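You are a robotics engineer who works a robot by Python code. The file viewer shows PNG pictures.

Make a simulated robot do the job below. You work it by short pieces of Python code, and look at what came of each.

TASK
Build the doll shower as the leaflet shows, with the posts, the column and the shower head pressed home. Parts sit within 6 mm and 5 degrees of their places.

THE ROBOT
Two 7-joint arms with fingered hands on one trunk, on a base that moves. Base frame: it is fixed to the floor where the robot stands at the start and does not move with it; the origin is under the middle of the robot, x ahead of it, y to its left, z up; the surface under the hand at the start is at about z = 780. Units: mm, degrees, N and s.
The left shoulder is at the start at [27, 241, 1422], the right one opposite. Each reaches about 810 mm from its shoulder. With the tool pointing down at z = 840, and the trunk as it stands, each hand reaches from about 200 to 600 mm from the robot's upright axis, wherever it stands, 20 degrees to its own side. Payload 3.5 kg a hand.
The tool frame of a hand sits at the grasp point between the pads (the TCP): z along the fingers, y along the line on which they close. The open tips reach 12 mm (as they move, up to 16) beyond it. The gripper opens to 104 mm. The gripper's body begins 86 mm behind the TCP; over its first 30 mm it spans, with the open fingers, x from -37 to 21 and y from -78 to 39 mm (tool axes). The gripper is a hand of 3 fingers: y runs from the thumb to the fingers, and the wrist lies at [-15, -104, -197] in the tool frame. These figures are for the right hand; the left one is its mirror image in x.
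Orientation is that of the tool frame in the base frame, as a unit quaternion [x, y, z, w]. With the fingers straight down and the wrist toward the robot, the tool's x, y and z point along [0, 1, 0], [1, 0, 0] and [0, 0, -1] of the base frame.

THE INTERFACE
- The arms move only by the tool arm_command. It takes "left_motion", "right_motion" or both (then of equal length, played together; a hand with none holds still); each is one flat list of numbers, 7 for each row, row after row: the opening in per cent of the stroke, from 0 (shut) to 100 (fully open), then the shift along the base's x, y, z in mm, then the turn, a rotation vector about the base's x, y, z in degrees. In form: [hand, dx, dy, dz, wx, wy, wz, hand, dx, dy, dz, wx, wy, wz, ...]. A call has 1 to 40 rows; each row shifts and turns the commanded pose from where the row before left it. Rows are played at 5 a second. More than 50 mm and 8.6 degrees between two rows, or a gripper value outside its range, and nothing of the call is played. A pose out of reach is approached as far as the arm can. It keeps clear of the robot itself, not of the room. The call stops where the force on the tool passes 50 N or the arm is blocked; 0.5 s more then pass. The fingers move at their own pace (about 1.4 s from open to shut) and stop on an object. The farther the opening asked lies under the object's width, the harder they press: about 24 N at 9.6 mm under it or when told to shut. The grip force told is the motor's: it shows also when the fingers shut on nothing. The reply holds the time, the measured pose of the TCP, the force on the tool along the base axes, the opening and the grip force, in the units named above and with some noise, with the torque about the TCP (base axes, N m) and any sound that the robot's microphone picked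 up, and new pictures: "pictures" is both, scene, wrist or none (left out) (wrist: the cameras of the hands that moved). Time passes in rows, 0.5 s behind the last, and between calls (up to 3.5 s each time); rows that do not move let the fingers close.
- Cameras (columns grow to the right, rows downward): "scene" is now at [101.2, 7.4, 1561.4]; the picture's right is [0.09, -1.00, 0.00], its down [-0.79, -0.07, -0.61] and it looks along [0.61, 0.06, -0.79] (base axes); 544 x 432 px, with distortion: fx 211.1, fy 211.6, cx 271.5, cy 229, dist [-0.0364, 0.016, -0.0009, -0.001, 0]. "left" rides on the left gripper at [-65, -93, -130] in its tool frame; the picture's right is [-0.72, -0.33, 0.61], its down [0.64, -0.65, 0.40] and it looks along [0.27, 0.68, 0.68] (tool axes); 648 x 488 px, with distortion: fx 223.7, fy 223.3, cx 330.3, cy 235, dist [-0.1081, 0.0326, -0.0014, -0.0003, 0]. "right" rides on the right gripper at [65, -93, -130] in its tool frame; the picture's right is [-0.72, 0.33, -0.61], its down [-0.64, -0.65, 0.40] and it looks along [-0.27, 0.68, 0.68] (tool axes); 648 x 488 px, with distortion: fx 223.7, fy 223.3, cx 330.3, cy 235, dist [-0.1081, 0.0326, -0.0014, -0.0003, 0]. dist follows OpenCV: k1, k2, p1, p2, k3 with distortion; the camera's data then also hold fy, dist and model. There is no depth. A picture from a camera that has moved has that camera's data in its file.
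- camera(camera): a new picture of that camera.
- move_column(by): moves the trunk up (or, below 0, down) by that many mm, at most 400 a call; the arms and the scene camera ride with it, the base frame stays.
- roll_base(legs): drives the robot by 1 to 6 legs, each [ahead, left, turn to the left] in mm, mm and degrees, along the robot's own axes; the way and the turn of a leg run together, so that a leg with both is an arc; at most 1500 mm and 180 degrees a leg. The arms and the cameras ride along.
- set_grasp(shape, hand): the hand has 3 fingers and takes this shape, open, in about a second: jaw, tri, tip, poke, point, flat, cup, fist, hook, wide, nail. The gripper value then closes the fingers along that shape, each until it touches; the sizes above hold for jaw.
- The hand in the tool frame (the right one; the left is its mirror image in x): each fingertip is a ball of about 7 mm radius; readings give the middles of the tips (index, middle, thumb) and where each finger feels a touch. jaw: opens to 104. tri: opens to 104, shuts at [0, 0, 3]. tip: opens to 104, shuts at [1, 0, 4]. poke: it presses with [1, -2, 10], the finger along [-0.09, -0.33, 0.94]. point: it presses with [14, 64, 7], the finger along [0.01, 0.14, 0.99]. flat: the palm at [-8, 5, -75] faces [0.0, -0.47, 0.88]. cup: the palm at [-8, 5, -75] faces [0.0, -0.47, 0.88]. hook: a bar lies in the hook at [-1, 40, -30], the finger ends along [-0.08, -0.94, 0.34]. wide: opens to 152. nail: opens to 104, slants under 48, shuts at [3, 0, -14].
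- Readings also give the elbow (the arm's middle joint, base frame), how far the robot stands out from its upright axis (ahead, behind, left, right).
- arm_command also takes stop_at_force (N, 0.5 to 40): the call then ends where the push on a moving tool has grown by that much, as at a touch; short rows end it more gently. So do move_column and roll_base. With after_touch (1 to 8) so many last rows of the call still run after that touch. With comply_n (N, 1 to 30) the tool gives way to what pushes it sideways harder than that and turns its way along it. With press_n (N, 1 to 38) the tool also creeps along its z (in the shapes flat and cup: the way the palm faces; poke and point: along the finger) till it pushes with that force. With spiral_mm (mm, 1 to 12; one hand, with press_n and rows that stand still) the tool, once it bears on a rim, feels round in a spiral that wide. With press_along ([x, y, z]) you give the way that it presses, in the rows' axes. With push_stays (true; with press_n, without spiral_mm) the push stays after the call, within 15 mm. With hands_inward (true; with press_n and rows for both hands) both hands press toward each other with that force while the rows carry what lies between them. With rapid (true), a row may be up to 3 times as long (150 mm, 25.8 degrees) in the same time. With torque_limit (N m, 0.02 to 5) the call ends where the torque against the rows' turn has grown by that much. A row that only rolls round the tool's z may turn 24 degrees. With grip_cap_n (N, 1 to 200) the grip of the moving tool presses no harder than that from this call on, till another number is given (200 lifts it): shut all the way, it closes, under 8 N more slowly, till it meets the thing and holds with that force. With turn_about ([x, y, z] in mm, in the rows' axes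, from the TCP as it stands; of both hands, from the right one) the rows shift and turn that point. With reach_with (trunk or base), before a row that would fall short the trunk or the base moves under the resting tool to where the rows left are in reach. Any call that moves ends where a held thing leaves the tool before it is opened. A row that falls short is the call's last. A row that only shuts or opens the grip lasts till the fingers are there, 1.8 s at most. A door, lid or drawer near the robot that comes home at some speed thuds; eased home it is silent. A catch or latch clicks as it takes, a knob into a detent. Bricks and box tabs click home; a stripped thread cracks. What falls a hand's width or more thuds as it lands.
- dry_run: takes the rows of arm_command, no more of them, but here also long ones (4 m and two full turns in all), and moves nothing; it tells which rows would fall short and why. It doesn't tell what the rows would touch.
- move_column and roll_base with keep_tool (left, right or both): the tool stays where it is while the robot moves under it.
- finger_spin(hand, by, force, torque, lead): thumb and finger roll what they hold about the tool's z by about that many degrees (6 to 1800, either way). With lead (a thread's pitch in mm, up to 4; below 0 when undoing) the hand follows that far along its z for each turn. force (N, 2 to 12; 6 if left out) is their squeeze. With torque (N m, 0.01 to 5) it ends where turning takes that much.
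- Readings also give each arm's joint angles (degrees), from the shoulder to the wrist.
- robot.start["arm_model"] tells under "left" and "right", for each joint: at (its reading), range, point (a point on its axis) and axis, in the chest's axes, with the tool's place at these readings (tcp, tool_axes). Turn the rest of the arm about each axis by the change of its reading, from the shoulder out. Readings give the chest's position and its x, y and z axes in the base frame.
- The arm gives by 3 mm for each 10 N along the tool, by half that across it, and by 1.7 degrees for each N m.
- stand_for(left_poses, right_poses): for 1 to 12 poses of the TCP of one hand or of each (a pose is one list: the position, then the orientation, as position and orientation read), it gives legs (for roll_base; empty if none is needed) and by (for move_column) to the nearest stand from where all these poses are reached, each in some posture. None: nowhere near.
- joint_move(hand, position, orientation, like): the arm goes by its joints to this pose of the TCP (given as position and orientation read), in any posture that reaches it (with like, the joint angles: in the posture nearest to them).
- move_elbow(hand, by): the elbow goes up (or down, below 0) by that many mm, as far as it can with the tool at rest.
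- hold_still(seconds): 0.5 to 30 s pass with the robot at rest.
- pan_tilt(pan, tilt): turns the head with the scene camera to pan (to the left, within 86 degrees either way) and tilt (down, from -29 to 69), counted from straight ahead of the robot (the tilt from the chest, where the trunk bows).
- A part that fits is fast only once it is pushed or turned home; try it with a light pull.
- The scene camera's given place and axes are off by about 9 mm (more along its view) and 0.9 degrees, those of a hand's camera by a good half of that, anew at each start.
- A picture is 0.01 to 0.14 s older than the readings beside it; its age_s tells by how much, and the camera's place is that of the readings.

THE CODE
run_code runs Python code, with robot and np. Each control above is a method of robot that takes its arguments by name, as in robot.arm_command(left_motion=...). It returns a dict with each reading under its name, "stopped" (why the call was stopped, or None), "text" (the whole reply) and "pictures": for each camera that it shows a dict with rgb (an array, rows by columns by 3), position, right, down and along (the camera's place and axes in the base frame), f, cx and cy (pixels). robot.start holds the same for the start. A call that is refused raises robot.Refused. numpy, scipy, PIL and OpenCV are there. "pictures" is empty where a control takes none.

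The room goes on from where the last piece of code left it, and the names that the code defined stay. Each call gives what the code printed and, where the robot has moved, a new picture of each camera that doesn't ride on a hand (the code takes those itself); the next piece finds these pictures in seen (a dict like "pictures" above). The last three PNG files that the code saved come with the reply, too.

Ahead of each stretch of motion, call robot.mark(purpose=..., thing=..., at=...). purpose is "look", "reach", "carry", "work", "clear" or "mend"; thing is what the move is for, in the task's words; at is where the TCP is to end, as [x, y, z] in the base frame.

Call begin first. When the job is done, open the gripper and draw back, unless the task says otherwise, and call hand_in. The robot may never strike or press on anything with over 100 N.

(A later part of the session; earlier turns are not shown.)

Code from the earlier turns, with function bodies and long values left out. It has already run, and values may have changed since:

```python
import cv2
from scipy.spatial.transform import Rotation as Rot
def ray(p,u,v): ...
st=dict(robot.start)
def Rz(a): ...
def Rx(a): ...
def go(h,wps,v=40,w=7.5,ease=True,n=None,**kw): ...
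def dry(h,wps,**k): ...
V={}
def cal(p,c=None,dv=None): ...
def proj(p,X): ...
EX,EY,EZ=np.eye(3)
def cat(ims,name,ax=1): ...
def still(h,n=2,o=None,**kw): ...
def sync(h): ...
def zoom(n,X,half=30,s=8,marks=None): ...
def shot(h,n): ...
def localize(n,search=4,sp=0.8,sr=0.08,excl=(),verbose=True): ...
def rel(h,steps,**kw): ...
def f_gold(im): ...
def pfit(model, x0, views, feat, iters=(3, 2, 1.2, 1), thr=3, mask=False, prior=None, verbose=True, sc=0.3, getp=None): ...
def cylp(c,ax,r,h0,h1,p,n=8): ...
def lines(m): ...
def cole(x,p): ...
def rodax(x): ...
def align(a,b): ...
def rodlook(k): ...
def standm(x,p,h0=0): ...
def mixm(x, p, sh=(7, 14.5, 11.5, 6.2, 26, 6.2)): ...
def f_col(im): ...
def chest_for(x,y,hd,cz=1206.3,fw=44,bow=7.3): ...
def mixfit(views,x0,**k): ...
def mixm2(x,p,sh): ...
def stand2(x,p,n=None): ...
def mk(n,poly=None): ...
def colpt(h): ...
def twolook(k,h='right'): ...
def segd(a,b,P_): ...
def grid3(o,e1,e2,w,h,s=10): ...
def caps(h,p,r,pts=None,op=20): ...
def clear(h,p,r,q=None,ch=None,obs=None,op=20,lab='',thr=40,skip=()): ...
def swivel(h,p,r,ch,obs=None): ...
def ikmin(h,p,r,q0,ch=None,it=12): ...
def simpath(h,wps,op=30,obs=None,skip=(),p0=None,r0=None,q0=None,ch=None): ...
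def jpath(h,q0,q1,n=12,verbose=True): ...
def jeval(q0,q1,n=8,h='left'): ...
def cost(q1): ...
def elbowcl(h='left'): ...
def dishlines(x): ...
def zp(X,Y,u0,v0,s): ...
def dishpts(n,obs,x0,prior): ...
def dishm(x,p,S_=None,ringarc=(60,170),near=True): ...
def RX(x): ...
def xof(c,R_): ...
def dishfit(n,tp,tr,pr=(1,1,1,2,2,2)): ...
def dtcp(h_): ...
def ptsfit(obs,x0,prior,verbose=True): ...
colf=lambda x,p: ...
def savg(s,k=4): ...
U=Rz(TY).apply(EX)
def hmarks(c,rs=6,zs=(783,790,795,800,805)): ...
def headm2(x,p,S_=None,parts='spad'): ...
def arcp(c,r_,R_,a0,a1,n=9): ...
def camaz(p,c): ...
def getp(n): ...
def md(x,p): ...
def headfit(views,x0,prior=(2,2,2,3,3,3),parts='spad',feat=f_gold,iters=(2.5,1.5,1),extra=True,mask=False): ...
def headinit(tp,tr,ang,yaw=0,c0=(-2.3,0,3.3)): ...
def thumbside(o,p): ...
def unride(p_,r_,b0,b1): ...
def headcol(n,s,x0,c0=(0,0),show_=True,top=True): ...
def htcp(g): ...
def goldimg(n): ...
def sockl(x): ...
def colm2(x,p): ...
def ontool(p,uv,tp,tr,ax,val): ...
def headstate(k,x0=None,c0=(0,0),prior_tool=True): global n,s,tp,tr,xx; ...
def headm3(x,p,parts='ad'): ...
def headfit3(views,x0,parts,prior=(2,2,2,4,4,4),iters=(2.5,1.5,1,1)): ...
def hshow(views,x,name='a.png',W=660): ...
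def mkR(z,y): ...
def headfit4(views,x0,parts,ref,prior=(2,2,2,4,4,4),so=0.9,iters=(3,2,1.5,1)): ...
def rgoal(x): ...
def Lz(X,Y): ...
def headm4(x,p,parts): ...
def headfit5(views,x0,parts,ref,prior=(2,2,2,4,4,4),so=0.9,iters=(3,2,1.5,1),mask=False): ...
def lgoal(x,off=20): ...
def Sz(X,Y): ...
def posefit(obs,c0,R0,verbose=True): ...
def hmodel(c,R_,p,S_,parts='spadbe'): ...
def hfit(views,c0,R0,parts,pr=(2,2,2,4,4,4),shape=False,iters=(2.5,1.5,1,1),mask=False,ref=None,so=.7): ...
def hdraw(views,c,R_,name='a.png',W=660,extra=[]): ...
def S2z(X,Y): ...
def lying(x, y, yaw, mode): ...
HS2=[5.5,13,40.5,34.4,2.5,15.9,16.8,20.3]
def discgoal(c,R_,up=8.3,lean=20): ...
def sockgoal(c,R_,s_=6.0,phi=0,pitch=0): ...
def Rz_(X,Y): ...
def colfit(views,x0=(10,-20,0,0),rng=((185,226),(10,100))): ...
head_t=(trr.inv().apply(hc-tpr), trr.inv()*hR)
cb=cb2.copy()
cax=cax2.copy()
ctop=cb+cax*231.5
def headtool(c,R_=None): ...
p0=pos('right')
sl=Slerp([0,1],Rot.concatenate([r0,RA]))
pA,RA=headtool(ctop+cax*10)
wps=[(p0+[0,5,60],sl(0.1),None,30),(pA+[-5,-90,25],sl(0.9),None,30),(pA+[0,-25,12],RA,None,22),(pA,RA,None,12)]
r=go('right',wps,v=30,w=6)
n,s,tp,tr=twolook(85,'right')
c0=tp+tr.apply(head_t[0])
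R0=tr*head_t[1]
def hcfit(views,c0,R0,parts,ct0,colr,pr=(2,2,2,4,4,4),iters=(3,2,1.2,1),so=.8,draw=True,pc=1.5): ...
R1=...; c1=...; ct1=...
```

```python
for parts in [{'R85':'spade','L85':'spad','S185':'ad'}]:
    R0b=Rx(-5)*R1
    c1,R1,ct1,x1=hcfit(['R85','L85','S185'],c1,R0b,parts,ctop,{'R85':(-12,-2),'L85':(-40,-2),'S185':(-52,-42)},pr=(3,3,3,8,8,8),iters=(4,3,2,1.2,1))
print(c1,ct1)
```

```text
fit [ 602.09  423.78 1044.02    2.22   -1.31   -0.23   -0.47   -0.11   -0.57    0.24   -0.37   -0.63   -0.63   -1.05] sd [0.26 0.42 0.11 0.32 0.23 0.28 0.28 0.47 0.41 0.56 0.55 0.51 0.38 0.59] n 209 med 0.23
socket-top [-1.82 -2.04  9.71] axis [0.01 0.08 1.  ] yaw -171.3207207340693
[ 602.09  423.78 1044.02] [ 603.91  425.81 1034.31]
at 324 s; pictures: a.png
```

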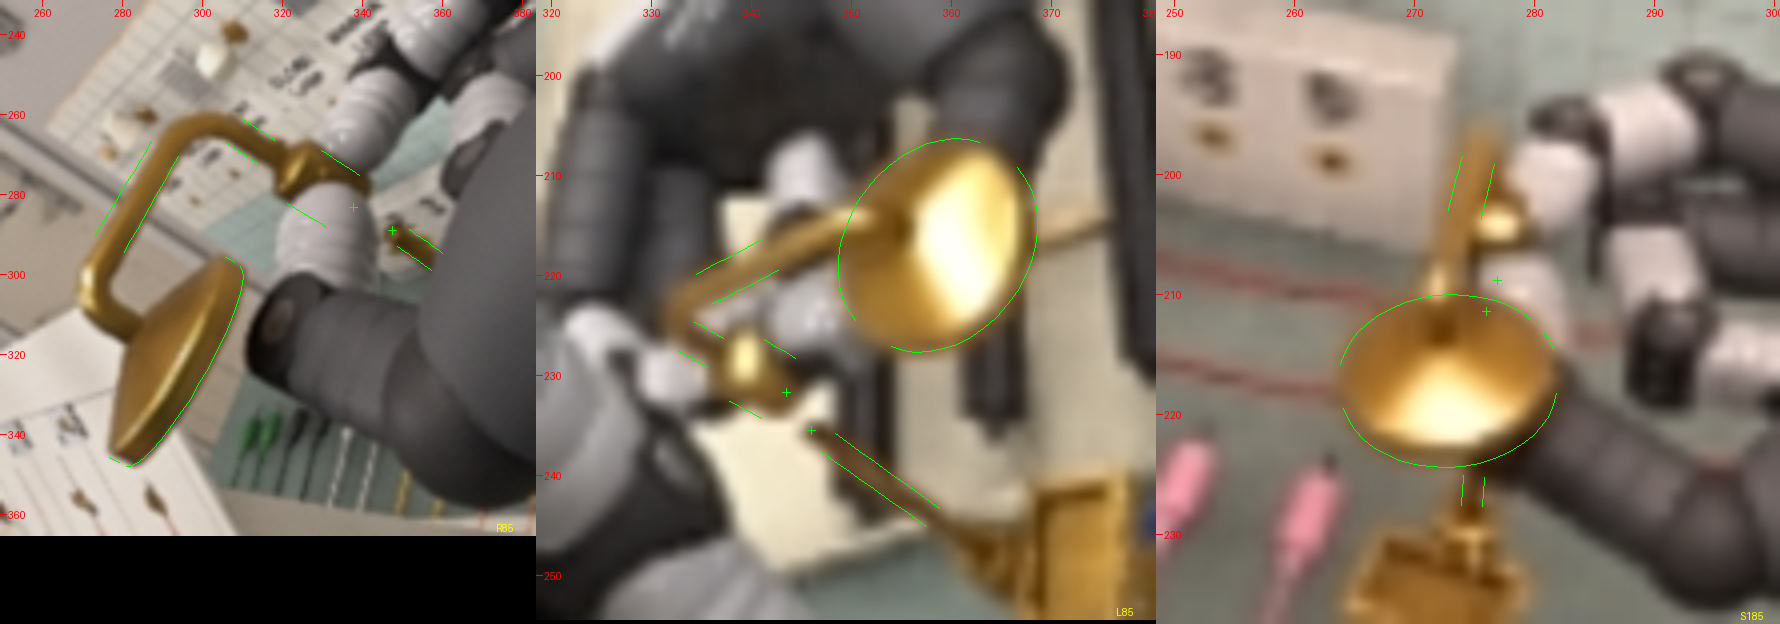

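```python
def movepart(h,tp,tr,c,R_,c_new,R_new):
    dR=R_new*R_.inv(); return c_new+dR.apply(tp-c),dR*tr
ctop=ct1.copy(); cax=(ctop-cb)/np.linalg.norm(ctop-cb)
ex_=-U-cax*(-U@cax); ex_/=np.linalg.norm(ex_)
Rhead=Rot.from_matrix(np.array([ex_,np.cross(cax,ex_),cax]).T)
head_t=(tr.inv().apply(c1-tp), tr.inv()*R1)
pA,RA=headtool(ctop+cax*4.5)
print(pA-tp,np.degrees((RA*tr.inv()).as_rotvec()))
r=go('right',[(pA,RA)],v=4,w=3)
n,s,tp,tr=twolook(86,'right'); shot('left','L86'); localize('L86')
c0=tp+tr.apply(head_t[0]); R0=tr*head_t[1]
c1,R1,ct1,x1=hcfit([n,'L86',s],c0,R0,{n:'spade','L86':'spad',s:'ad'},ctop,{n:(-16,-4),'L86':(-40,-4),s:(-52,-42)},pr=(2,2,2,5,5,5),iters=(3,2,1.2,1))
print(c0,c1,ct1)
cat([zoom(n,ctop+[0,0,12],half=36,s=9),zoom('L86',ctop+[0,0,12],half=22,s=15),zoom(s,ctop+[0,0,5],half=20,s=16)],'b.png')
```

```text
[ 2.26  1.49 -4.19] [ 5.7  -0.59 -2.59]
t 325.5 stopped None
right [ 606.6  436.2 1045.2] rv [100.89   2.04   1.85] F [-0.6, 0.3, 0.5] M [0.01, -0.01, -0.02] w 5.2 gf 10.2 J [35.7, 36.0, -65.7, 119.8, 124.6, 28.7, 8.7]
  touch right [[-0.6, 2.8, -10.0], None, [1.8, -7.4, -11.2]] tips [[3.7, 8.0, -14.1], [-7.9, -1.4, -58.8], [2.0, -12.4, -15.0]]
loc R86 141 med 0.07 [ 1.26  0.34 -0.36  0.    0.13  0.04] sd [0.17 0.24 0.07]
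loc S186 378 med 0.09 [-0.01  0.31  0.09  0.03 -0.02  0.01] sd [0.2  0.22 0.12]
loc L86 205 med 0.17 [-0.52 -0.14  0.27 -0.05  0.01 -0.03] sd [0.21 0.24 0.13]
fit [ 603.53  424.49 1039.37    0.07    0.4    -1.02   -0.36    0.86   -0.48    0.09   -1.37   -0.96   -0.19   -1.07] sd [0.28 0.43 0.12 0.35 0.23 0.28 0.3  0.47 0.43 0.55 0.54 0.5  0.39 0.6 ] n 184 med 0.22
socket-top [-0.01 -2.19  5.06] axis [ 0.01 -0.01  1.  ] yaw -174.99919778828627
[ 603.98  425.48 1039.56] [ 603.53  424.49 1039.37] [ 603.54  426.68 1034.31]
at 326 s; pictures: scene, a.png, b.png
```

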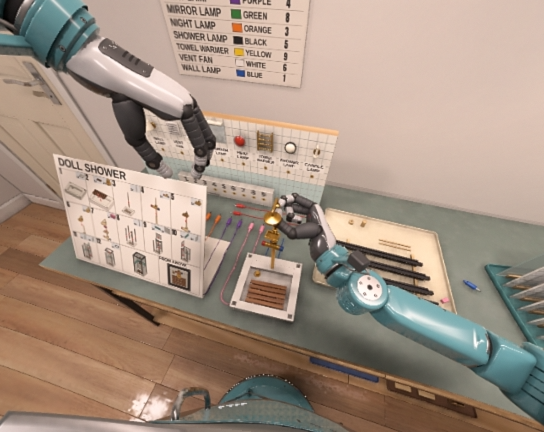

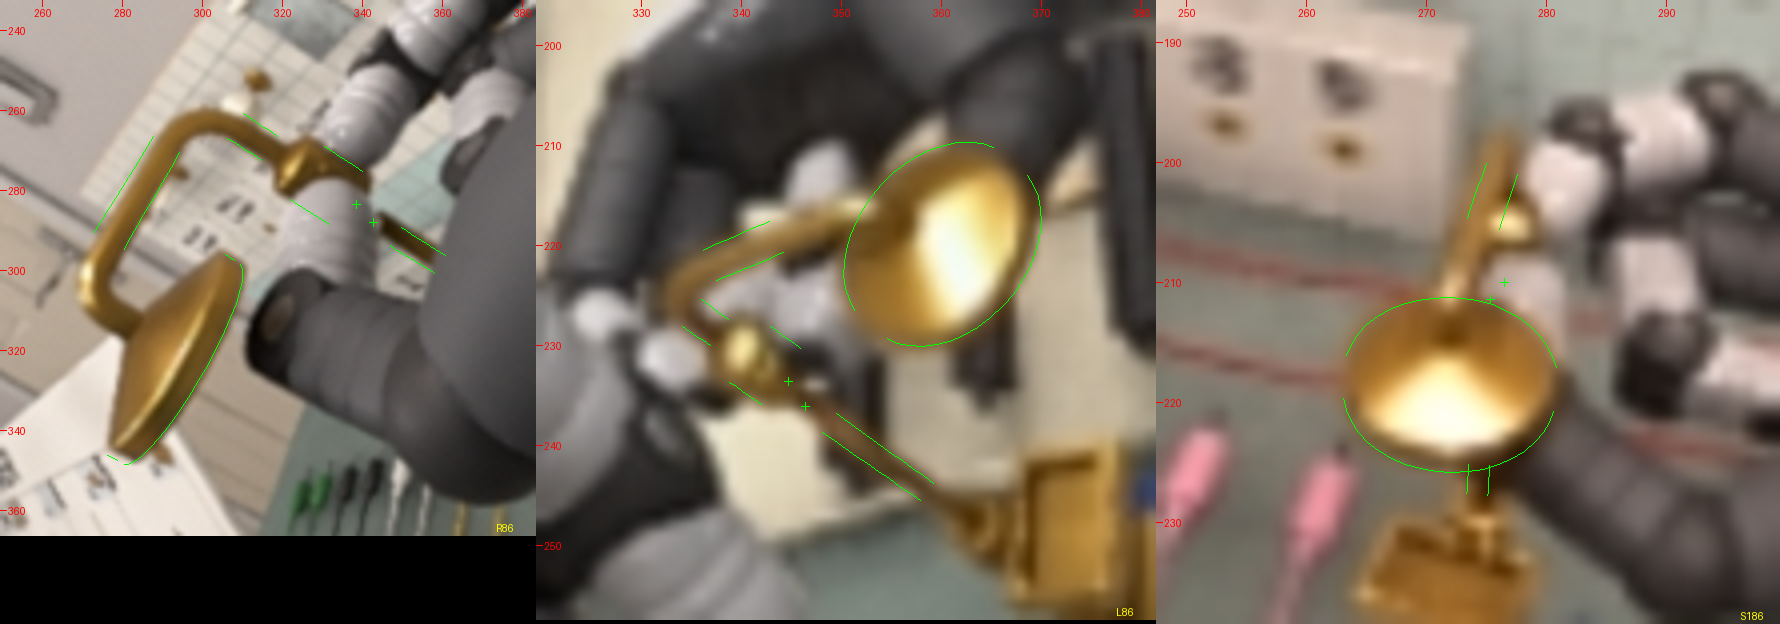

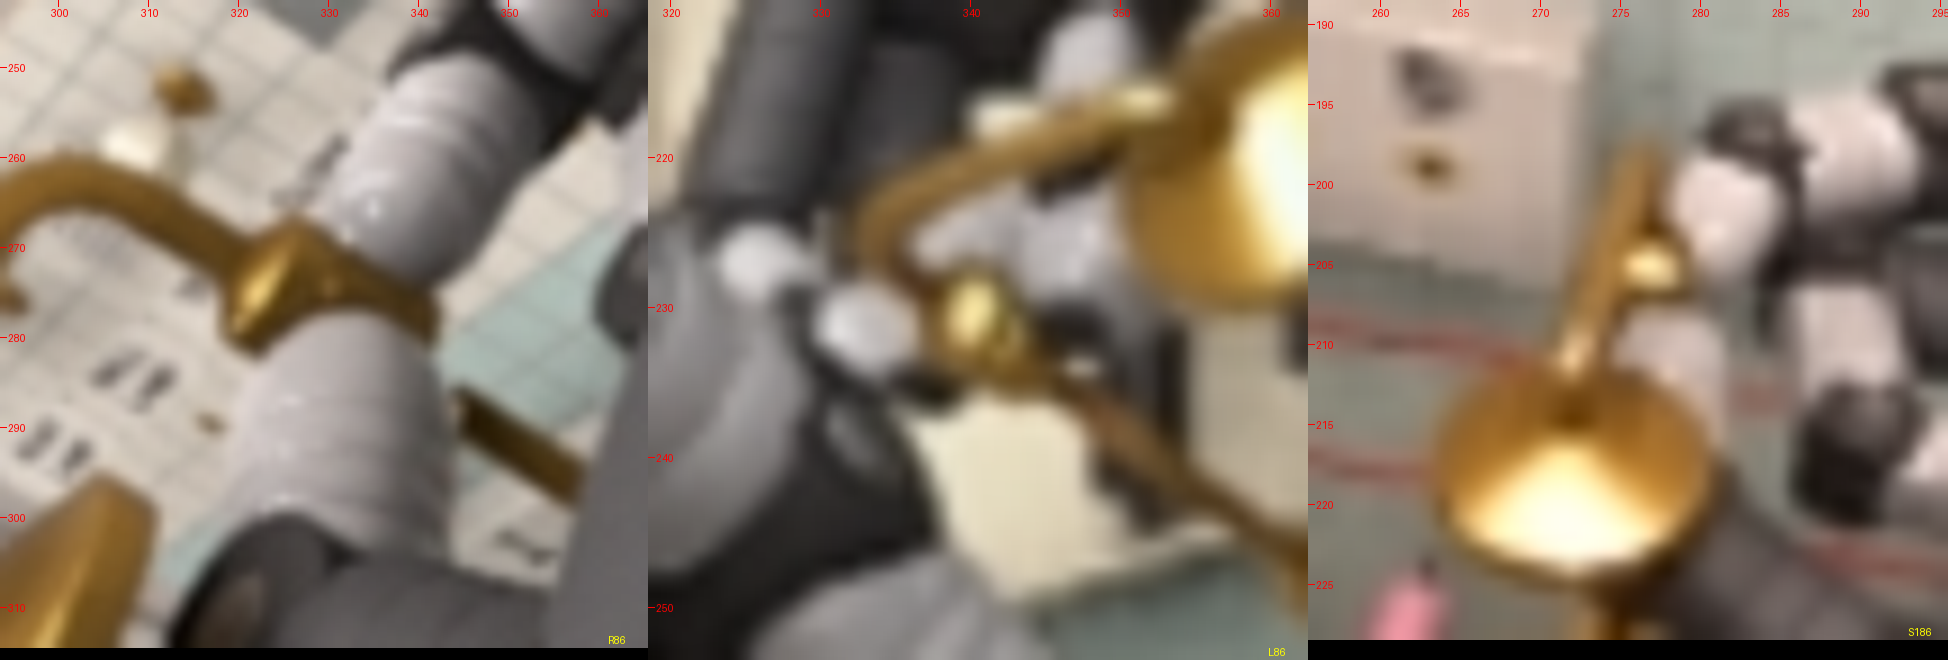

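```python
def offs(obs,X):
    A=[];b=[]
    for k,(ball,a1,a2) in obs.items():
        p=cal(k); nrm=np.cross(ray(p,*a1),ray(p,*a2)); nrm/=np.linalg.norm(nrm)
        d=np.linalg.norm(X-p['position']); e=(ray(p,*ball)*d)@nrm
        A.append(nrm[:2]); b.append(e); print(k,nrm,round(e,2),'mm/px',round(d/p['f'],2))
    return np.linalg.lstsq(np.array(A),np.array(b),rcond=None)[0]
def centreline(k,a,b,w=4,n=8,feat=f_gold):
    im=np.ascontiguousarray(feat(V[k]['rgb']),'f4'); a=np.array(a,float); b=np.array(b,float); t=(b-a)/np.linalg.norm(b-a); nr=np.array([-t[1],t[0]])
    s=np.arange(-w,w+.01,.2); out=[]
    for f in np.linspace(0,1,n):
        Q=(a+(b-a)*f+s[:,None]*nr).astype('f4'); pr=cv2.remap(im,Q[None,:,0],Q[None,:,1],cv2.INTER_CUBIC)[0]
        g=np.gradient(pr); i=g[:len(s)//2].argmax(); j=len(s)//2+g[len(s)//2:].argmin(); out.append((a+(b-a)*f+nr*(s[i]+s[j])/2,s[j]-s[i]))
    return np.array([o[0] for o in out]),np.array([o[1] for o in out])
print(centreline('R86',(347,289),(356,294.3),5)); print(centreline('R86',(310,265.5),(318,270.5),5.5,5)); print(centreline('R86',(323,273.7),(325,275),9.5,3))
print(centreline('L86',(349,238.5),(360,246),3.5)); print(centreline('L86',(339.5,230.5),(343,233),6,4))
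print(offs({'R86':((324.3,274.5),(345,288),(358,295.5)),'L86':((340.3,231),(347,237),(357,244)),'S186':((276.9,205.3),(274.7,226),tuple(proj(cal('S186'),cb+cax*50)[0]))},ctop+[0,0,18]))
```

```text
(array([[346.75, 289.43],
       [347.88, 290.45],
       [349.06, 291.38],
       [350.5 , 291.87],
       [351.84, 292.55],
       [353.02, 293.48],
       [354.16, 294.49],
       [355.34, 295.42]]), array([3.4, 3.6, 3.6, 3. , 3.6, 3.6, 3.4, 3.4]))
(array([[310.  , 265.5 ],
       [311.89, 266.92],
       [314.  , 268.  ],
       [316.11, 269.08],
       [318.  , 270.5 ]]), array([5.8, 4.6, 4.6, 4.6, 3.8]))
(array([[323.11, 273.53],
       [324.05, 274.27],
       [325.05, 274.92]]), array([15.4, 15.2, 14.4]))
(array([[349.68, 237.51],
       [350.52, 239.65],
       [352.59, 239.98],
       [353.88, 241.47],
       [355.45, 242.54],
       [357.08, 243.53],
       [358.54, 244.76],
       [360.23, 245.67]]), array([3.4, 3.6, 5. , 3.2, 1.6, 1.4, 1.8, 1.8]))
(array([[339.85, 230.01],
       [340.09, 232.15],
       [341.95, 232.  ],
       [343.  , 233.  ]]), array([7.2, 9.6, 5.2, 5.2]))
R86 [-0.86  0.51 -0.03] -0.89 mm/px 0.71
L86 [0.66 0.75 0.  ] -1.69 mm/px 1.57
S186 [-0.26  0.97  0.01] -1.3 mm/px 1.94
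[-0.28 -1.72]
at 326 s; pictures: none, as the robot has not moved
```

```python
ctop=ct1.copy(); cax=(ctop-cb)/np.linalg.norm(ctop-cb)
r=rel('right',[(0.25,1.8,-1.0),(0,0,-2.0)])
n,s,tp,tr=twolook(87,'right'); shot('left','L87'); localize('L87')
c0=tp+tr.apply(head_t[0]); R0=tr*head_t[1]
c1,R1,ct1,x1=hcfit([n,'L87',s],c0,R0,{n:'spade','L87':'spad',s:'ad'},ctop,{n:(-16,-4),'L87':(-40,-4),s:(-52,-42)},pr=(2,2,2,5,5,5),iters=(3,2,1.2,1),draw=False)
print(c0,c1,ct1,tp)
cat([zoom(n,ctop+[0,0,12],half=36,s=9),zoom('L87',ctop+[0,0,12],half=22,s=15),zoom(s,ctop+[0,0,5],half=20,s=16)],'b.png')
print(centreline(n,proj(cal(n),ctop-cax*5)[0],proj(cal(n),ctop-cax*14)[0],5)[0])
```

```text
t 326.2 stopped None
right [ 605.7  436.8 1042.7] rv [100.89   2.04   1.67] F [-0.2, -0.5, 0.8] M [0.02, -0.04, 0.05] w 5.2 gf 10.1 J [35.4, 35.4, -65.6, 119.0, 123.8, 28.4, 9.1]
  touch right [[-0.2, 3.4, -10.4], None, [1.8, -6.5, -11.4]] tips [[3.7, 8.0, -14.1], [-7.9, -1.4, -58.8], [2.0, -12.4, -15.0]]
loc R87 138 med 0.08 [ 0.84  0.78  0.19 -0.07  0.08  0.11] sd [0.16 0.25 0.08]
loc S187 378 med 0.09 [ 0.04  0.25  0.01  0.03 -0.02  0.01] sd [0.2  0.22 0.12]
loc L87 203 med 0.18 [-0.43 -0.25  0.31 -0.05  0.01 -0.02] sd [0.21 0.24 0.13]
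fit [ 604.3   427.22 1036.04    0.09    0.08   -0.71    0.62   -1.41   -0.47    0.09   -0.73   -1.07   -0.82   -1.05] sd [0.28 0.41 0.11 0.35 0.24 0.27 0.29 0.46 0.43 0.55 0.56 0.5  0.39 0.6 ] n 196 med 0.23
socket-top [0.14 1.96 1.73] axis [ 0.01 -0.02  1.  ] yaw -174.73273611985132
[ 604.53  427.66 1036.06] [ 604.3   427.22 1036.04] [ 604.16  425.26 1034.31] [ 606.41  437.5  1040.58]
[[346.46 288.08]
 [347.69 289.33]
 [349.08 290.32]
 [350.79 290.8 ]
 [352.07 291.96]
 [353.57 292.78]
 [355.06 293.6 ]
 [356.51 294.5 ]]
at 326 s; pictures: scene, b.png
```

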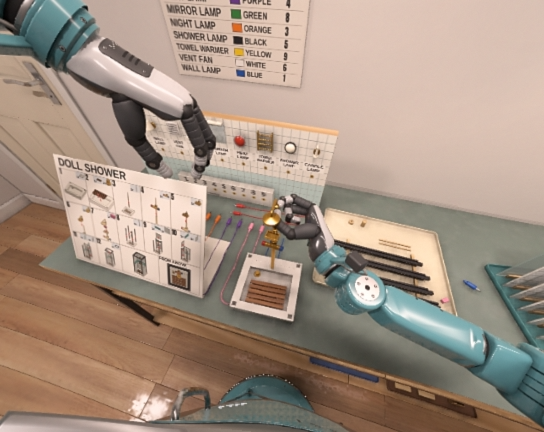

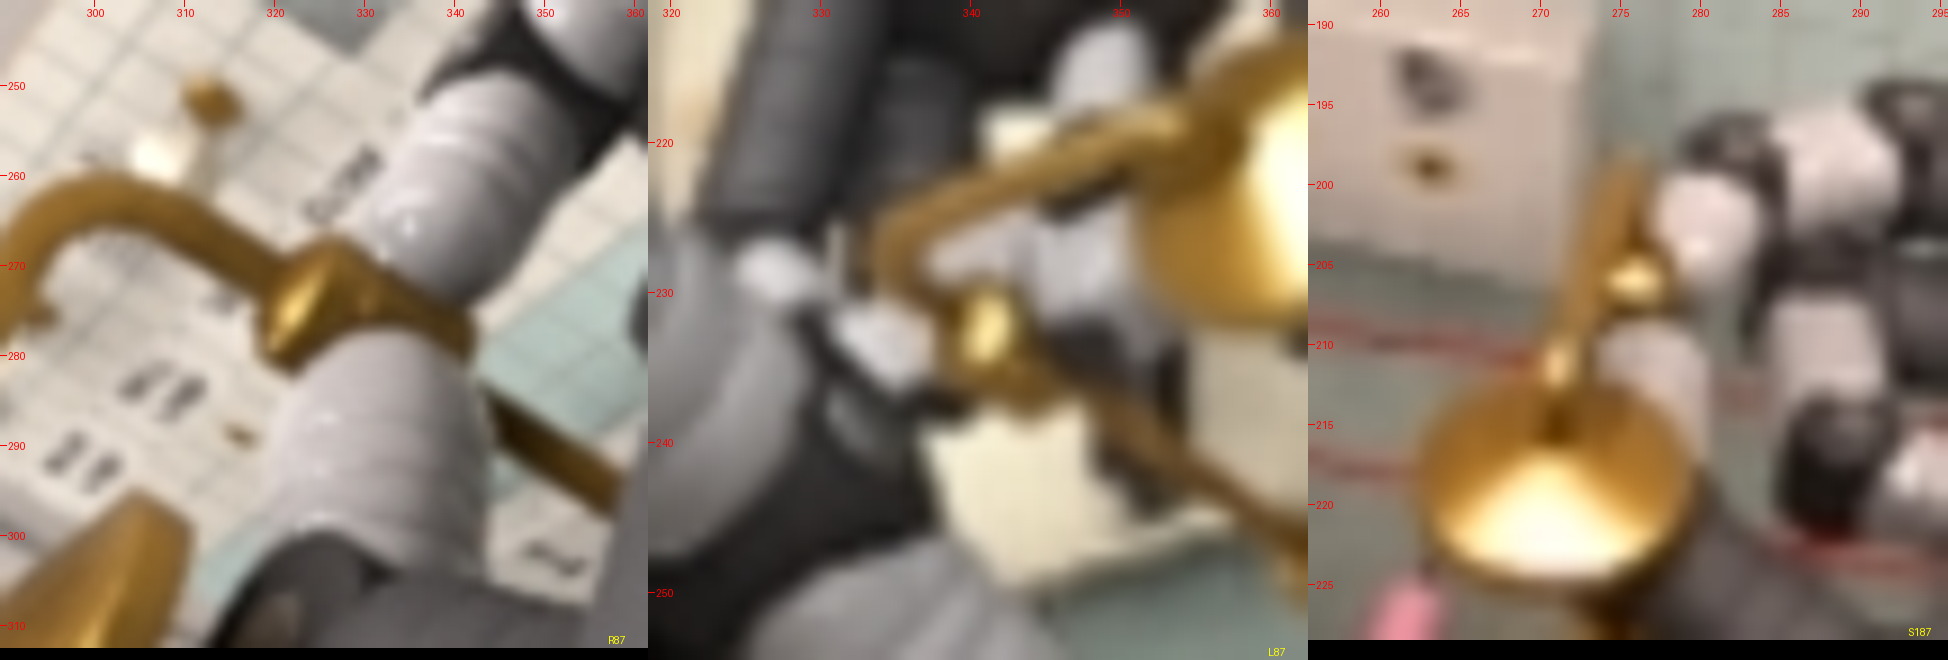

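```python
robot.mark(purpose='work',thing='shower head',at=list(map(float,tp-cax*12)))
r=rel('right',[tuple(-cax*1.0)]*8,stop_at_force=4.5)
n,s,tp,tr=twolook(88,'right'); shot('left','L88'); localize('L88')
c0=tp+tr.apply(head_t[0]); R0=tr*head_t[1]
c1,R1,ct1,x1=hcfit([n,'L88',s],c0,R0,{n:'spade','L88':'spad',s:'ad'},ctop,{n:(-22,-12),'L88':(-40,-12),s:(-52,-45)},pr=(2,2,2,5,5,5),iters=(3,2,1.2,1),draw=False)
print(c0,c1,ct1,tp)
cat([zoom(n,ctop+[0,0,5],half=36,s=9),zoom('L88',ctop+[0,0,5],half=22,s=15),zoom(s,ctop+[0,0,0],half=20,s=16)],'b.png')
```

```text
t 328.5 stopped stopped in row 8 (right hand): the force on the tool changed by as much as was asked; the commanded pose now lies on the row's line, as far along as the tool got
right [ 607.4  436.5 1035.9] rv [100.83   2.04   1.76] F [-0.8, -1.3, 0.0] M [-0.01, 0.04, 0.0] w 5.3 gf 10.1 J [34.4, 35.1, -65.2, 118.2, 121.9, 27.6, 10.3]
  !! stopped in row 8 (right hand): the force on the tool changed by as much as was asked; the commanded pose now lies on the row's line, as far along as the tool got
  touch right [[0.8, 1.8, -11.0], None, [1.7, -6.5, -11.4]] tips [[3.7, 8.0, -14.1], [-7.9, -1.4, -58.8], [3.4, -12.8, -15.4]]
loc R88 127 med 0.07 [ 2.06 -0.49 -0.42 -0.09  0.17  0.03] sd [0.16 0.31 0.09]
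loc S188 378 med 0.09 [ 0.02  0.22  0.03  0.03 -0.02  0.01] sd [0.2  0.22 0.11]
loc L88 204 med 0.17 [-0.52 -0.2   0.32 -0.05  0.01 -0.03] sd [0.21 0.24 0.13]
fit [ 604.24  426.71 1030.45    0.22    0.38   -1.43    1.31   -1.07   -0.48    0.42   -1.29   -1.12   -0.82   -1.12] sd [0.28 0.41 0.12 0.32 0.23 0.27 0.29 0.47 0.44 0.54 0.56 0.5  0.41 0.61] n 186 med 0.22
socket-top [-0.62  1.11 -3.86] axis [ 0.01 -0.02  1.  ] yaw -175.44066577457764
[ 604.5  427.3 1030.4] [ 604.24  426.71 1030.45] [ 604.86  425.61 1034.31] [ 606.37  437.15 1034.9 ]
at 328 s; pictures: scene, b.png
```

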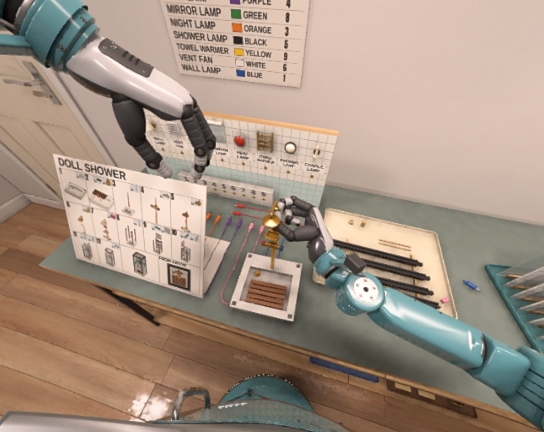

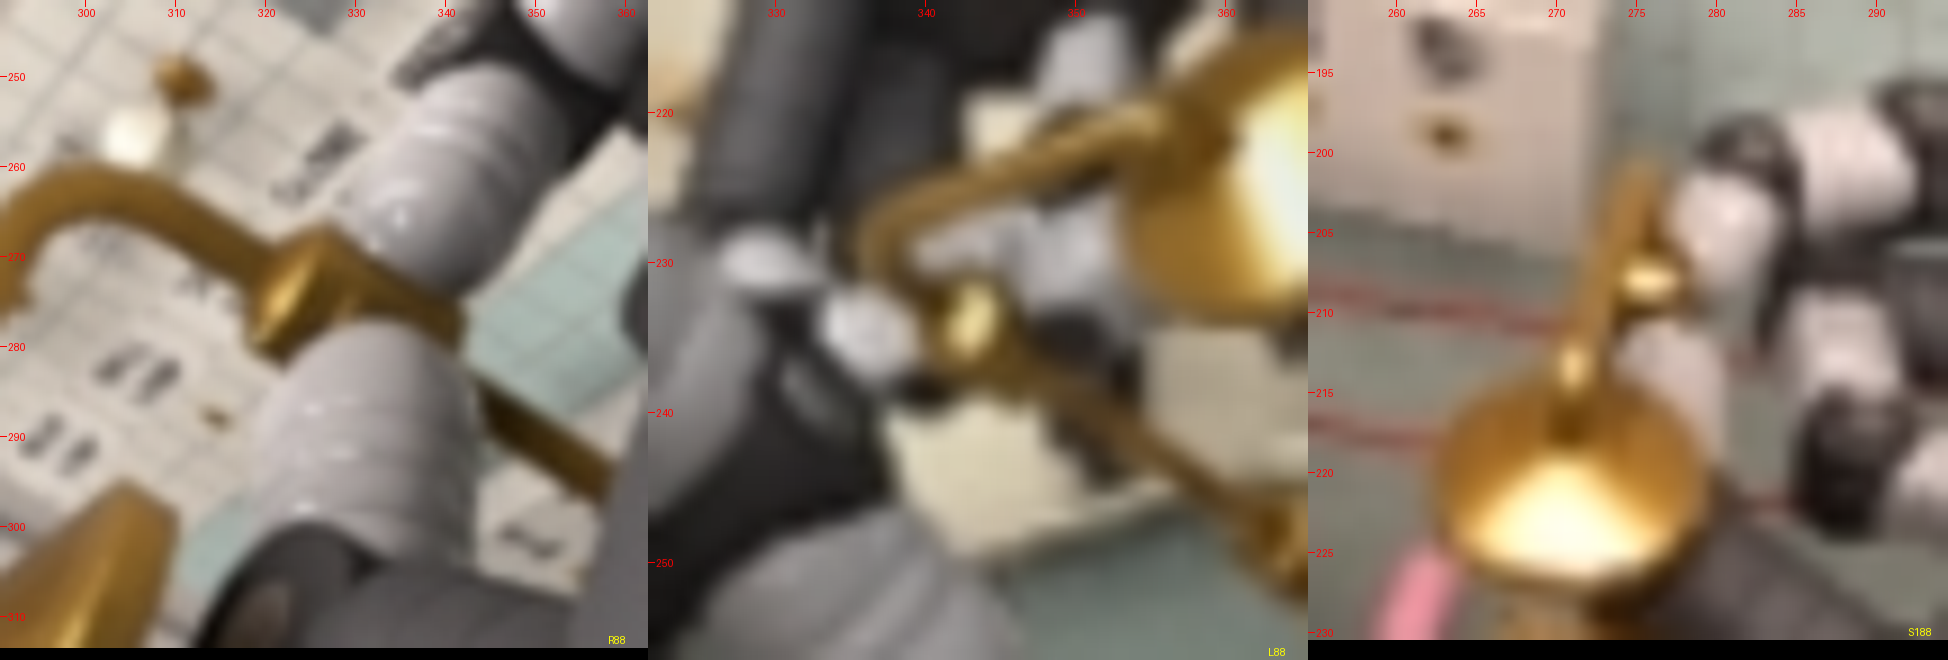

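```python
r=rel('right',[tuple(-cax*1.0)]*8,stop_at_force=12)
print(r.get('heard'))
n,s,tp,tr=twolook(89,'right'); shot('left','L89'); localize('L89')
c0=tp+tr.apply(head_t[0]); R0=tr*head_t[1]
c1,R1,ct1,x1=hcfit([n,'L89',s],c0+[0,0,1.5],R0,{n:'spade','L89':'spad',s:'ad'},ctop,{n:(-28,-18),'L89':(-44,-16)},pr=(2,2,2,5,5,5),iters=(4,3,2,1.2,1),draw=True)
print(c0,c1,ct1,tp)
cat([zoom(n,ctop+[0,0,0],half=36,s=9),zoom('L89',ctop+[0,0,0],half=22,s=15),zoom(s,ctop+[0,0,-5],half=20,s=16)],'b.png')
```

```text
t 330.6 stopped None
right [ 605.9  437.  1031.3] rv [100.78   1.94   1.94] F [-0.2, 0.2, 6.5] M [-0.09, -0.02, 0.0] w 4.9 gf 10.4 J [33.2, 34.7, -64.5, 117.2, 119.5, 26.7, 11.8]
  touch right [[1.4, 2.8, -10.2], None, [2.8, -7.3, -10.5]] tips [[3.7, 8.0, -14.1], [-7.9, -1.4, -58.8], [3.5, -12.4, -15.6]]
None
loc R89 139 med 0.07 [ 0.07 -0.05  0.56 -0.04  0.05  0.07] sd [0.16 0.26 0.08]
loc S189 378 med 0.09 [ 0.05  0.27 -0.01  0.03 -0.02  0.01] sd [0.2  0.21 0.11]
loc L89 203 med 0.17 [-0.5  -0.19  0.34 -0.04  0.   -0.03] sd [0.21 0.24 0.13]
fit [ 603.49  427.62 1028.69    3.28    0.45   -0.74   -0.21    0.41   -0.92    0.68   -1.42   -0.97   -0.38   -1.09] sd [0.28 0.41 0.11 0.35 0.23 0.26 0.31 0.48 0.44 0.54 0.56 0.5  0.42 0.61] n 182 med 0.21
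socket-top [ 0.16  0.53 -5.62] axis [ 0.01 -0.07  1.  ] yaw -174.70408621776537
[ 603.89  427.37 1024.91] [ 603.49  427.62 1028.69] [ 603.33  427.09 1034.31] [ 605.74  437.21 1029.44]
at 331 s; pictures: scene, a.png, b.png
```

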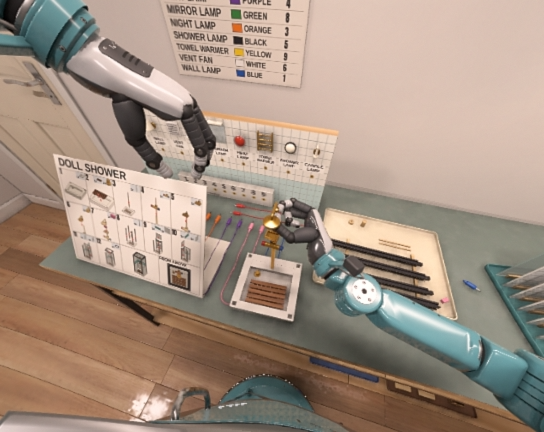

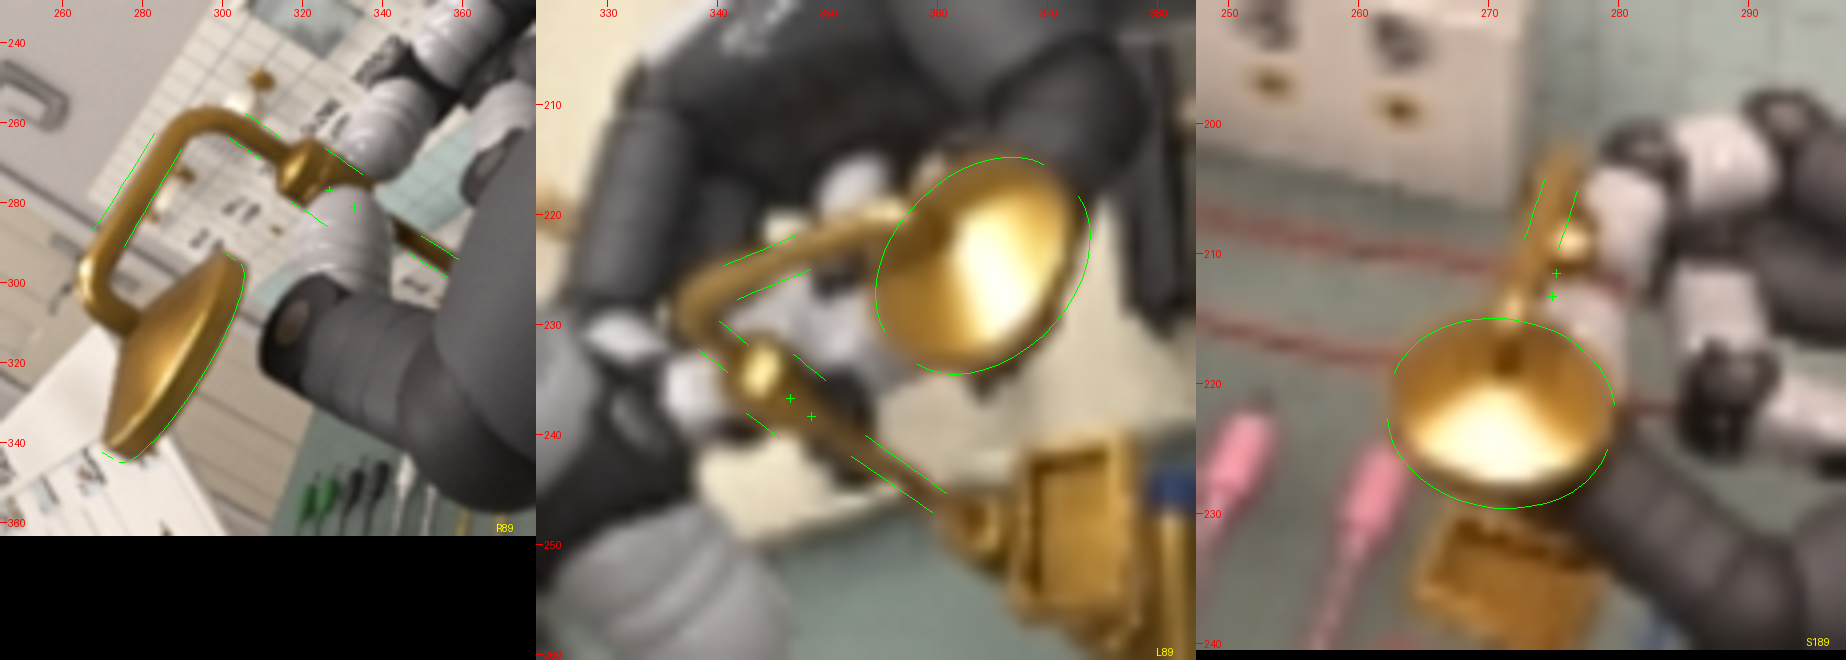

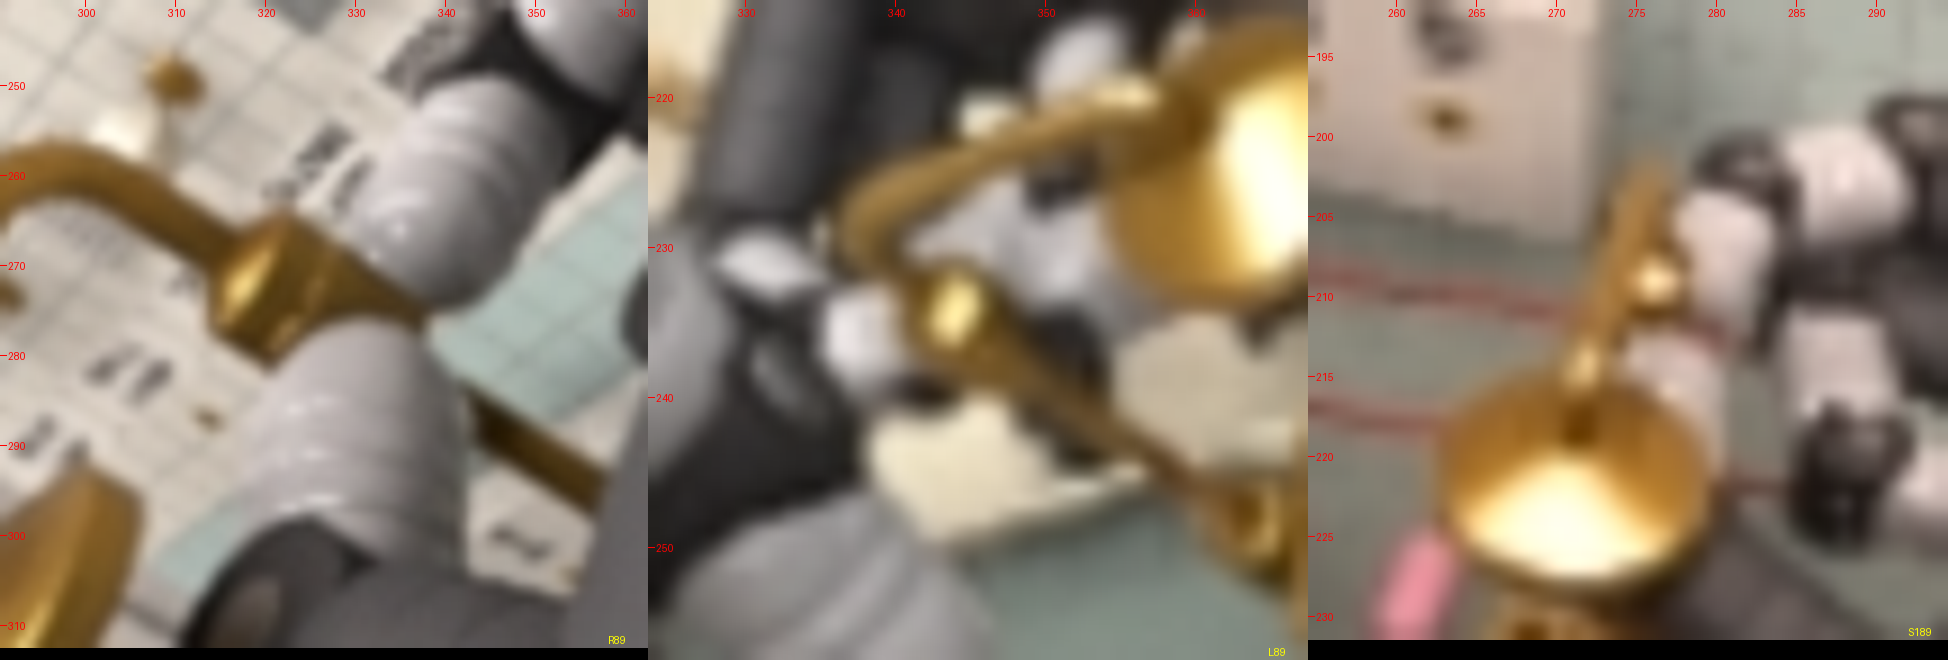

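```python
tips=np.array(st['right_fingertips']); tw=tp+tr.apply(tips); print(tw, 'socket',c1)
mid=(tips[0]+tips[2])/2; print(mid, tp+tr.apply(mid))
Rn=Rz(30)*Rot.from_rotvec(tr.apply(EY)*0)*tr
print(Rn.as_matrix())
axh=R1.apply(EZ)
pipe=c1+cax*21.5
midn=np.array([3.0,-1.5,-14.0])
p2=pipe-Rn.apply(midn)
p1=c1+Rz(30).apply(tp-c1)+[0,0,2]
print(p1,p2)
x=dry('right',[(p1,Rn),(p2,Rn),(p2-[0,0,12],Rn)])
```

```text
[[ 614.36  423.02 1030.43]
 [ 606.81  380.95 1010.59]
 [ 594.05  420.71 1029.91]] socket [ 603.49  427.62 1028.69]
[  3.6   -2.2  -14.85] [ 604.21  421.87 1030.17]
[[ 0.1   0.84 -0.53]
 [-0.16  0.54  0.83]
 [ 0.98  0.    0.19]]
[ 600.65  437.05 1031.44] [ 597.15  440.25 1049.89]
every row is in reach
right fingertips at the last pose, as now bent (base frame): [[612.0, 432.0, 1038.0], [626.0, 391.0, 1018.0], [596.0, 420.0, 1038.0]]
at 331 s; pictures: scene
```

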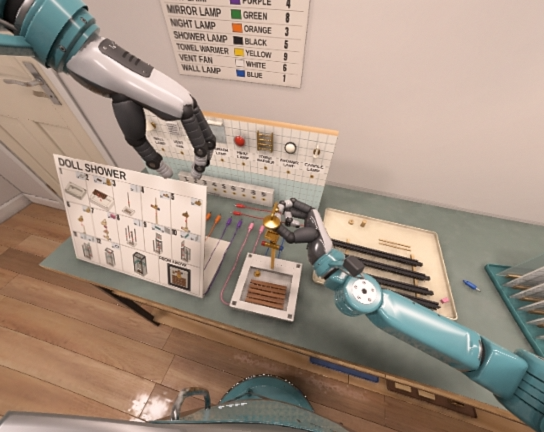

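```python
robot.mark(purpose='reach',thing='shower head',at=list(map(float,p2)))
hc,hR=c1.copy(),R1
r=rel('right',[(0,0,1.2),(0,0,0.8)])
r=still('right',2,o=17)
sync()
n,s,tp,tr=twolook(90,'right')
r=go('right',[(p1+[0,-1,0],Rn),(p2,Rn,None,8)],v=8,w=7)
n,s,tp,tr=twolook(91,'right'); shot('left','L91'); localize('L91')
c1,R1,ct1,x1=hcfit([n,'L91',s],hc,hR,{n:'spade','L91':'spad',s:'ad'},ctop,{n:(-28,-10),'L91':(-44,-10)},pr=(2,2,2,5,5,5),iters=(4,3,2,1.2,1),draw=True)
tips=np.array(st['right_fingertips']); print(tips, tp+tr.apply(tips)); print(c1, 'pipe in tool',tr.inv().apply(c1+R1.apply([0,0,21.5])-tp))
```

```text
t 331.3 stopped None
right [ 606.1  436.3 1028.6] rv [100.83   2.22   1.76] F [-0.1, -0.4, 1.8] M [-0.02, 0.03, 0.02] w 4.6 gf 10.1 J [33.3, 34.7, -64.7, 117.3, 119.9, 26.8, 11.6]
  touch right [[2.7, 2.1, -9.8], None, [4.2, -7.0, -10.6]] tips [[4.7, 6.7, -13.8], [-7.9, -1.4, -58.8], [3.5, -12.4, -15.6]]
t 332.9 stopped None
right [ 606.2  436.1 1028.5] rv [100.89   2.04   1.67] F [0.9, -0.5, 0.0] M [0.02, 0.02, -0.01] w 18.0 gf 0.2 J [33.2, 34.7, -64.6, 117.2, 119.6, 26.8, 11.8]
Traceback (most recent call last):
  File "code210", line 5, in <module>
    sync()
    ~~~~^^
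TypeError: sync() missing 1 required positional argument: 'h'
at 333 s; pictures: scene
```

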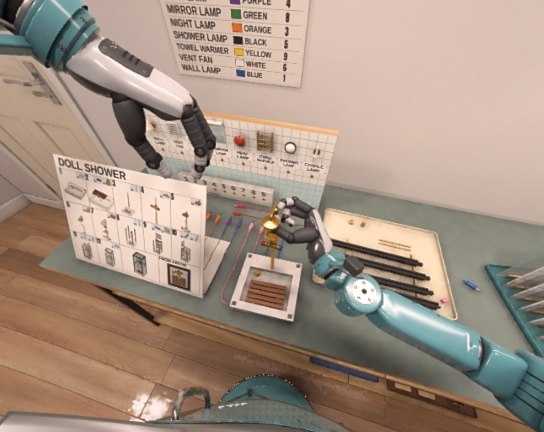

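```python
n,s,tp,tr=twolook(90,'right'); shot('left','L90'); localize('L90')
c1,R1,ct1,x1=hcfit([n,'L90',s],hc,hR,{n:'spade','L90':'spad',s:'ad'},ctop,{n:(-28,-10),'L90':(-44,-10)},pr=(2,2,2,5,5,5),iters=(4,3,2,1.2,1),draw=True)
tips=np.array(st['right_fingertips']); print(tips, tp+tr.apply(tips)); print(c1,tp)
```

```text
loc R90 137 med 0.07 [ 0.91  0.01  0.44 -0.04  0.07 -0.04] sd [0.16 0.26 0.08]
loc S190 380 med 0.09 [ 0.03  0.27 -0.01  0.03 -0.02  0.01] sd [0.2  0.21 0.11]
loc L90 201 med 0.17 [-0.41 -0.25  0.38 -0.05  0.01 -0.02] sd [0.21 0.24 0.13]
fit [ 603.73  427.72 1028.56    0.7    -1.57   -2.2     0.97    1.16   -0.99    0.52   -1.48   -0.69    0.79   -0.66] sd [0.27 0.42 0.12 0.37 0.24 0.26 0.3  0.49 0.42 0.53 0.55 0.5  0.42 0.62] n 178 med 0.21
socket-top [-0.78 -0.11 -5.76] axis [-0.02 -0.08  1.  ] yaw -176.9118346320531
[[  2.6  17.4 -14.3]
 [ -8.9  -3.6 -46.7]
 [  3.2 -16.7 -14.7]] [[ 624.12  423.5  1028.53]
 [ 604.39  392.96 1011.17]
 [ 590.07  421.54 1029.08]]
[ 603.73  427.72 1028.56] [ 606.12  437.28 1028.68]
at 333 s; pictures: a.png
```

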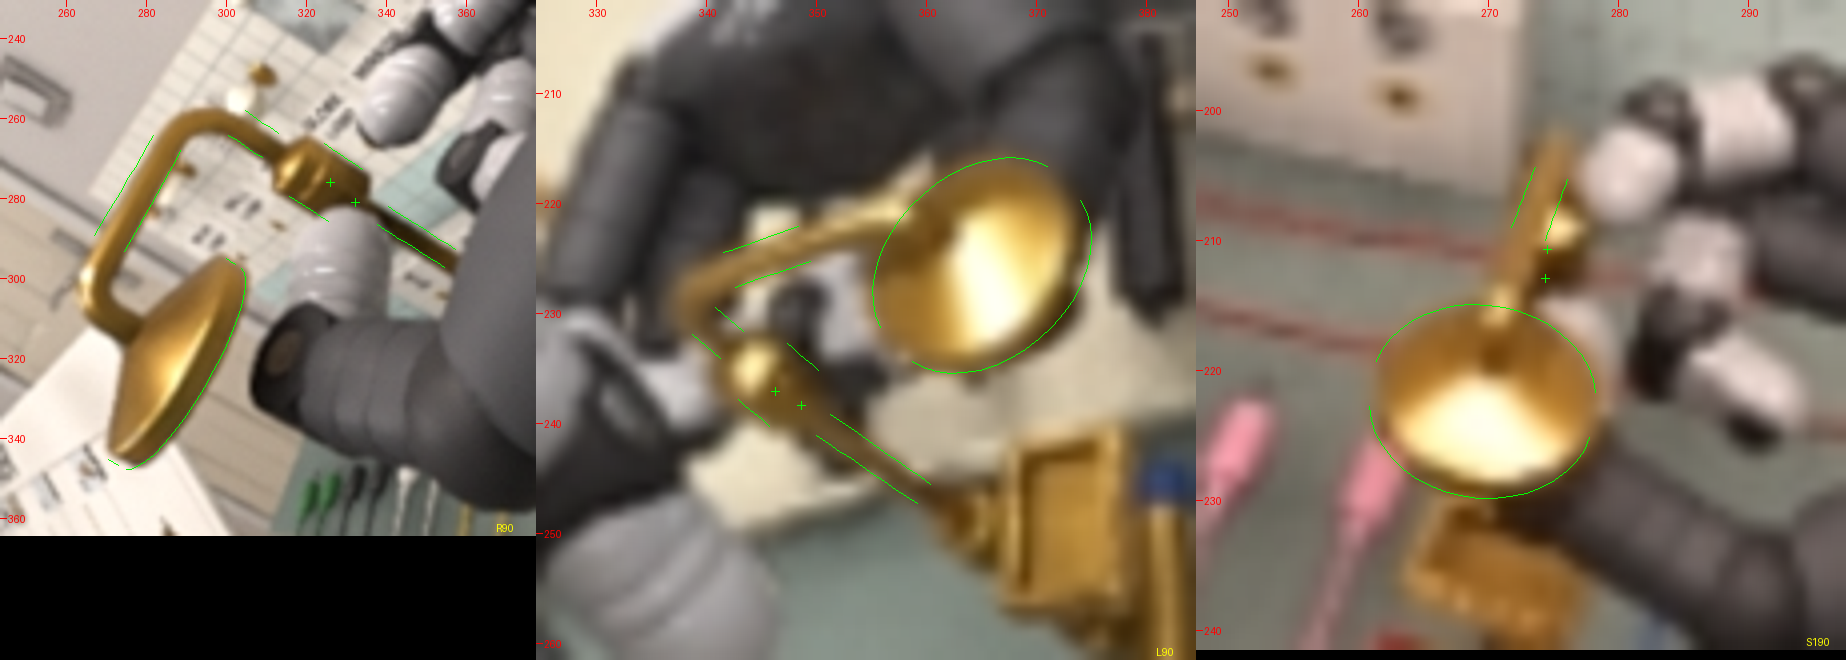

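```python
hc,hR=c1.copy(),R1
pipe=hc+hR.apply([0,0,21.5]); midn=np.array([3.0,-1.0,-14.0])
p2=pipe-Rn.apply(midn); p1=hc+Rz(30).apply(tp-hc)+[0,0,3]
print(p1,p2)
r=go('right',[(p1,Rn),(p2,Rn,None,8)],v=8,w=7)
n,s,tp,tr=twolook(91,'right'); shot('left','L91'); localize('L91')
c1,R1,ct1,x1=hcfit([n,'L91',s],hc,hR,{n:'sade','L91':'spad',s:'ad'},ctop,{n:(-28,-10),'L91':(-44,-10)},pr=(2,2,2,5,5,5),iters=(4,3,2,1.2,1),draw=True)
tips=np.array(st['right_fingertips']); print(tips, tp+tr.apply(tips)); print(c1, 'pipe in tool',tr.inv().apply(c1+R1.apply([0,0,21.5])-tp))
```

```text
[ 601.02  437.19 1031.68] [ 596.49  438.54 1049.67]
t 335.0 stopped None
right [ 597.7  438.  1052.5] rv [97.92 28.9  23.66] F [0.6, -0.7, 0.8] M [-0.03, -0.01, 0.0] w 18.0 gf 0.1 J [28.0, 24.1, -36.0, 103.5, 114.5, -31.3, 21.3]
loc R91 117 med 0.09 [ 1.57 -1.47  0.52 -0.03  0.17  0.08] sd [0.3  0.24 0.17]
loc S191 371 med 0.09 [-0.07  0.3   0.02  0.02 -0.01  0.01] sd [0.21 0.23 0.13]
loc L91 202 med 0.17 [-0.41 -0.17  0.32 -0.05  0.   -0.02] sd [0.21 0.25 0.13]
fit [ 603.61  426.85 1025.41   -1.96    3.12   -1.87    0.53    0.56   -0.27    0.4    -0.26   -1.07   -0.99   -0.83] sd [0.11 0.48 0.16 0.58 0.31 0.39 1.16 1.03 0.36 0.53 0.6  0.52 0.43 0.61] n 143 med 0.19
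socket-top [-0.47 -0.38 -8.9 ] axis [ 0.03 -0.05  1.  ] yaw -178.78765581689242
[[  2.4  16.5 -13.4]
 [ -9.1  -3.5 -47. ]
 [  3.2 -16.7 -14.7]] [[ 618.25  436.21 1050.31]
 [ 617.98  399.5  1032.6 ]
 [ 591.08  417.08 1050.94]]
[ 603.61  426.85 1025.41] pipe in tool [ -0.78  -0.83 -15.31]
at 335 s; pictures: scene, a.png
```

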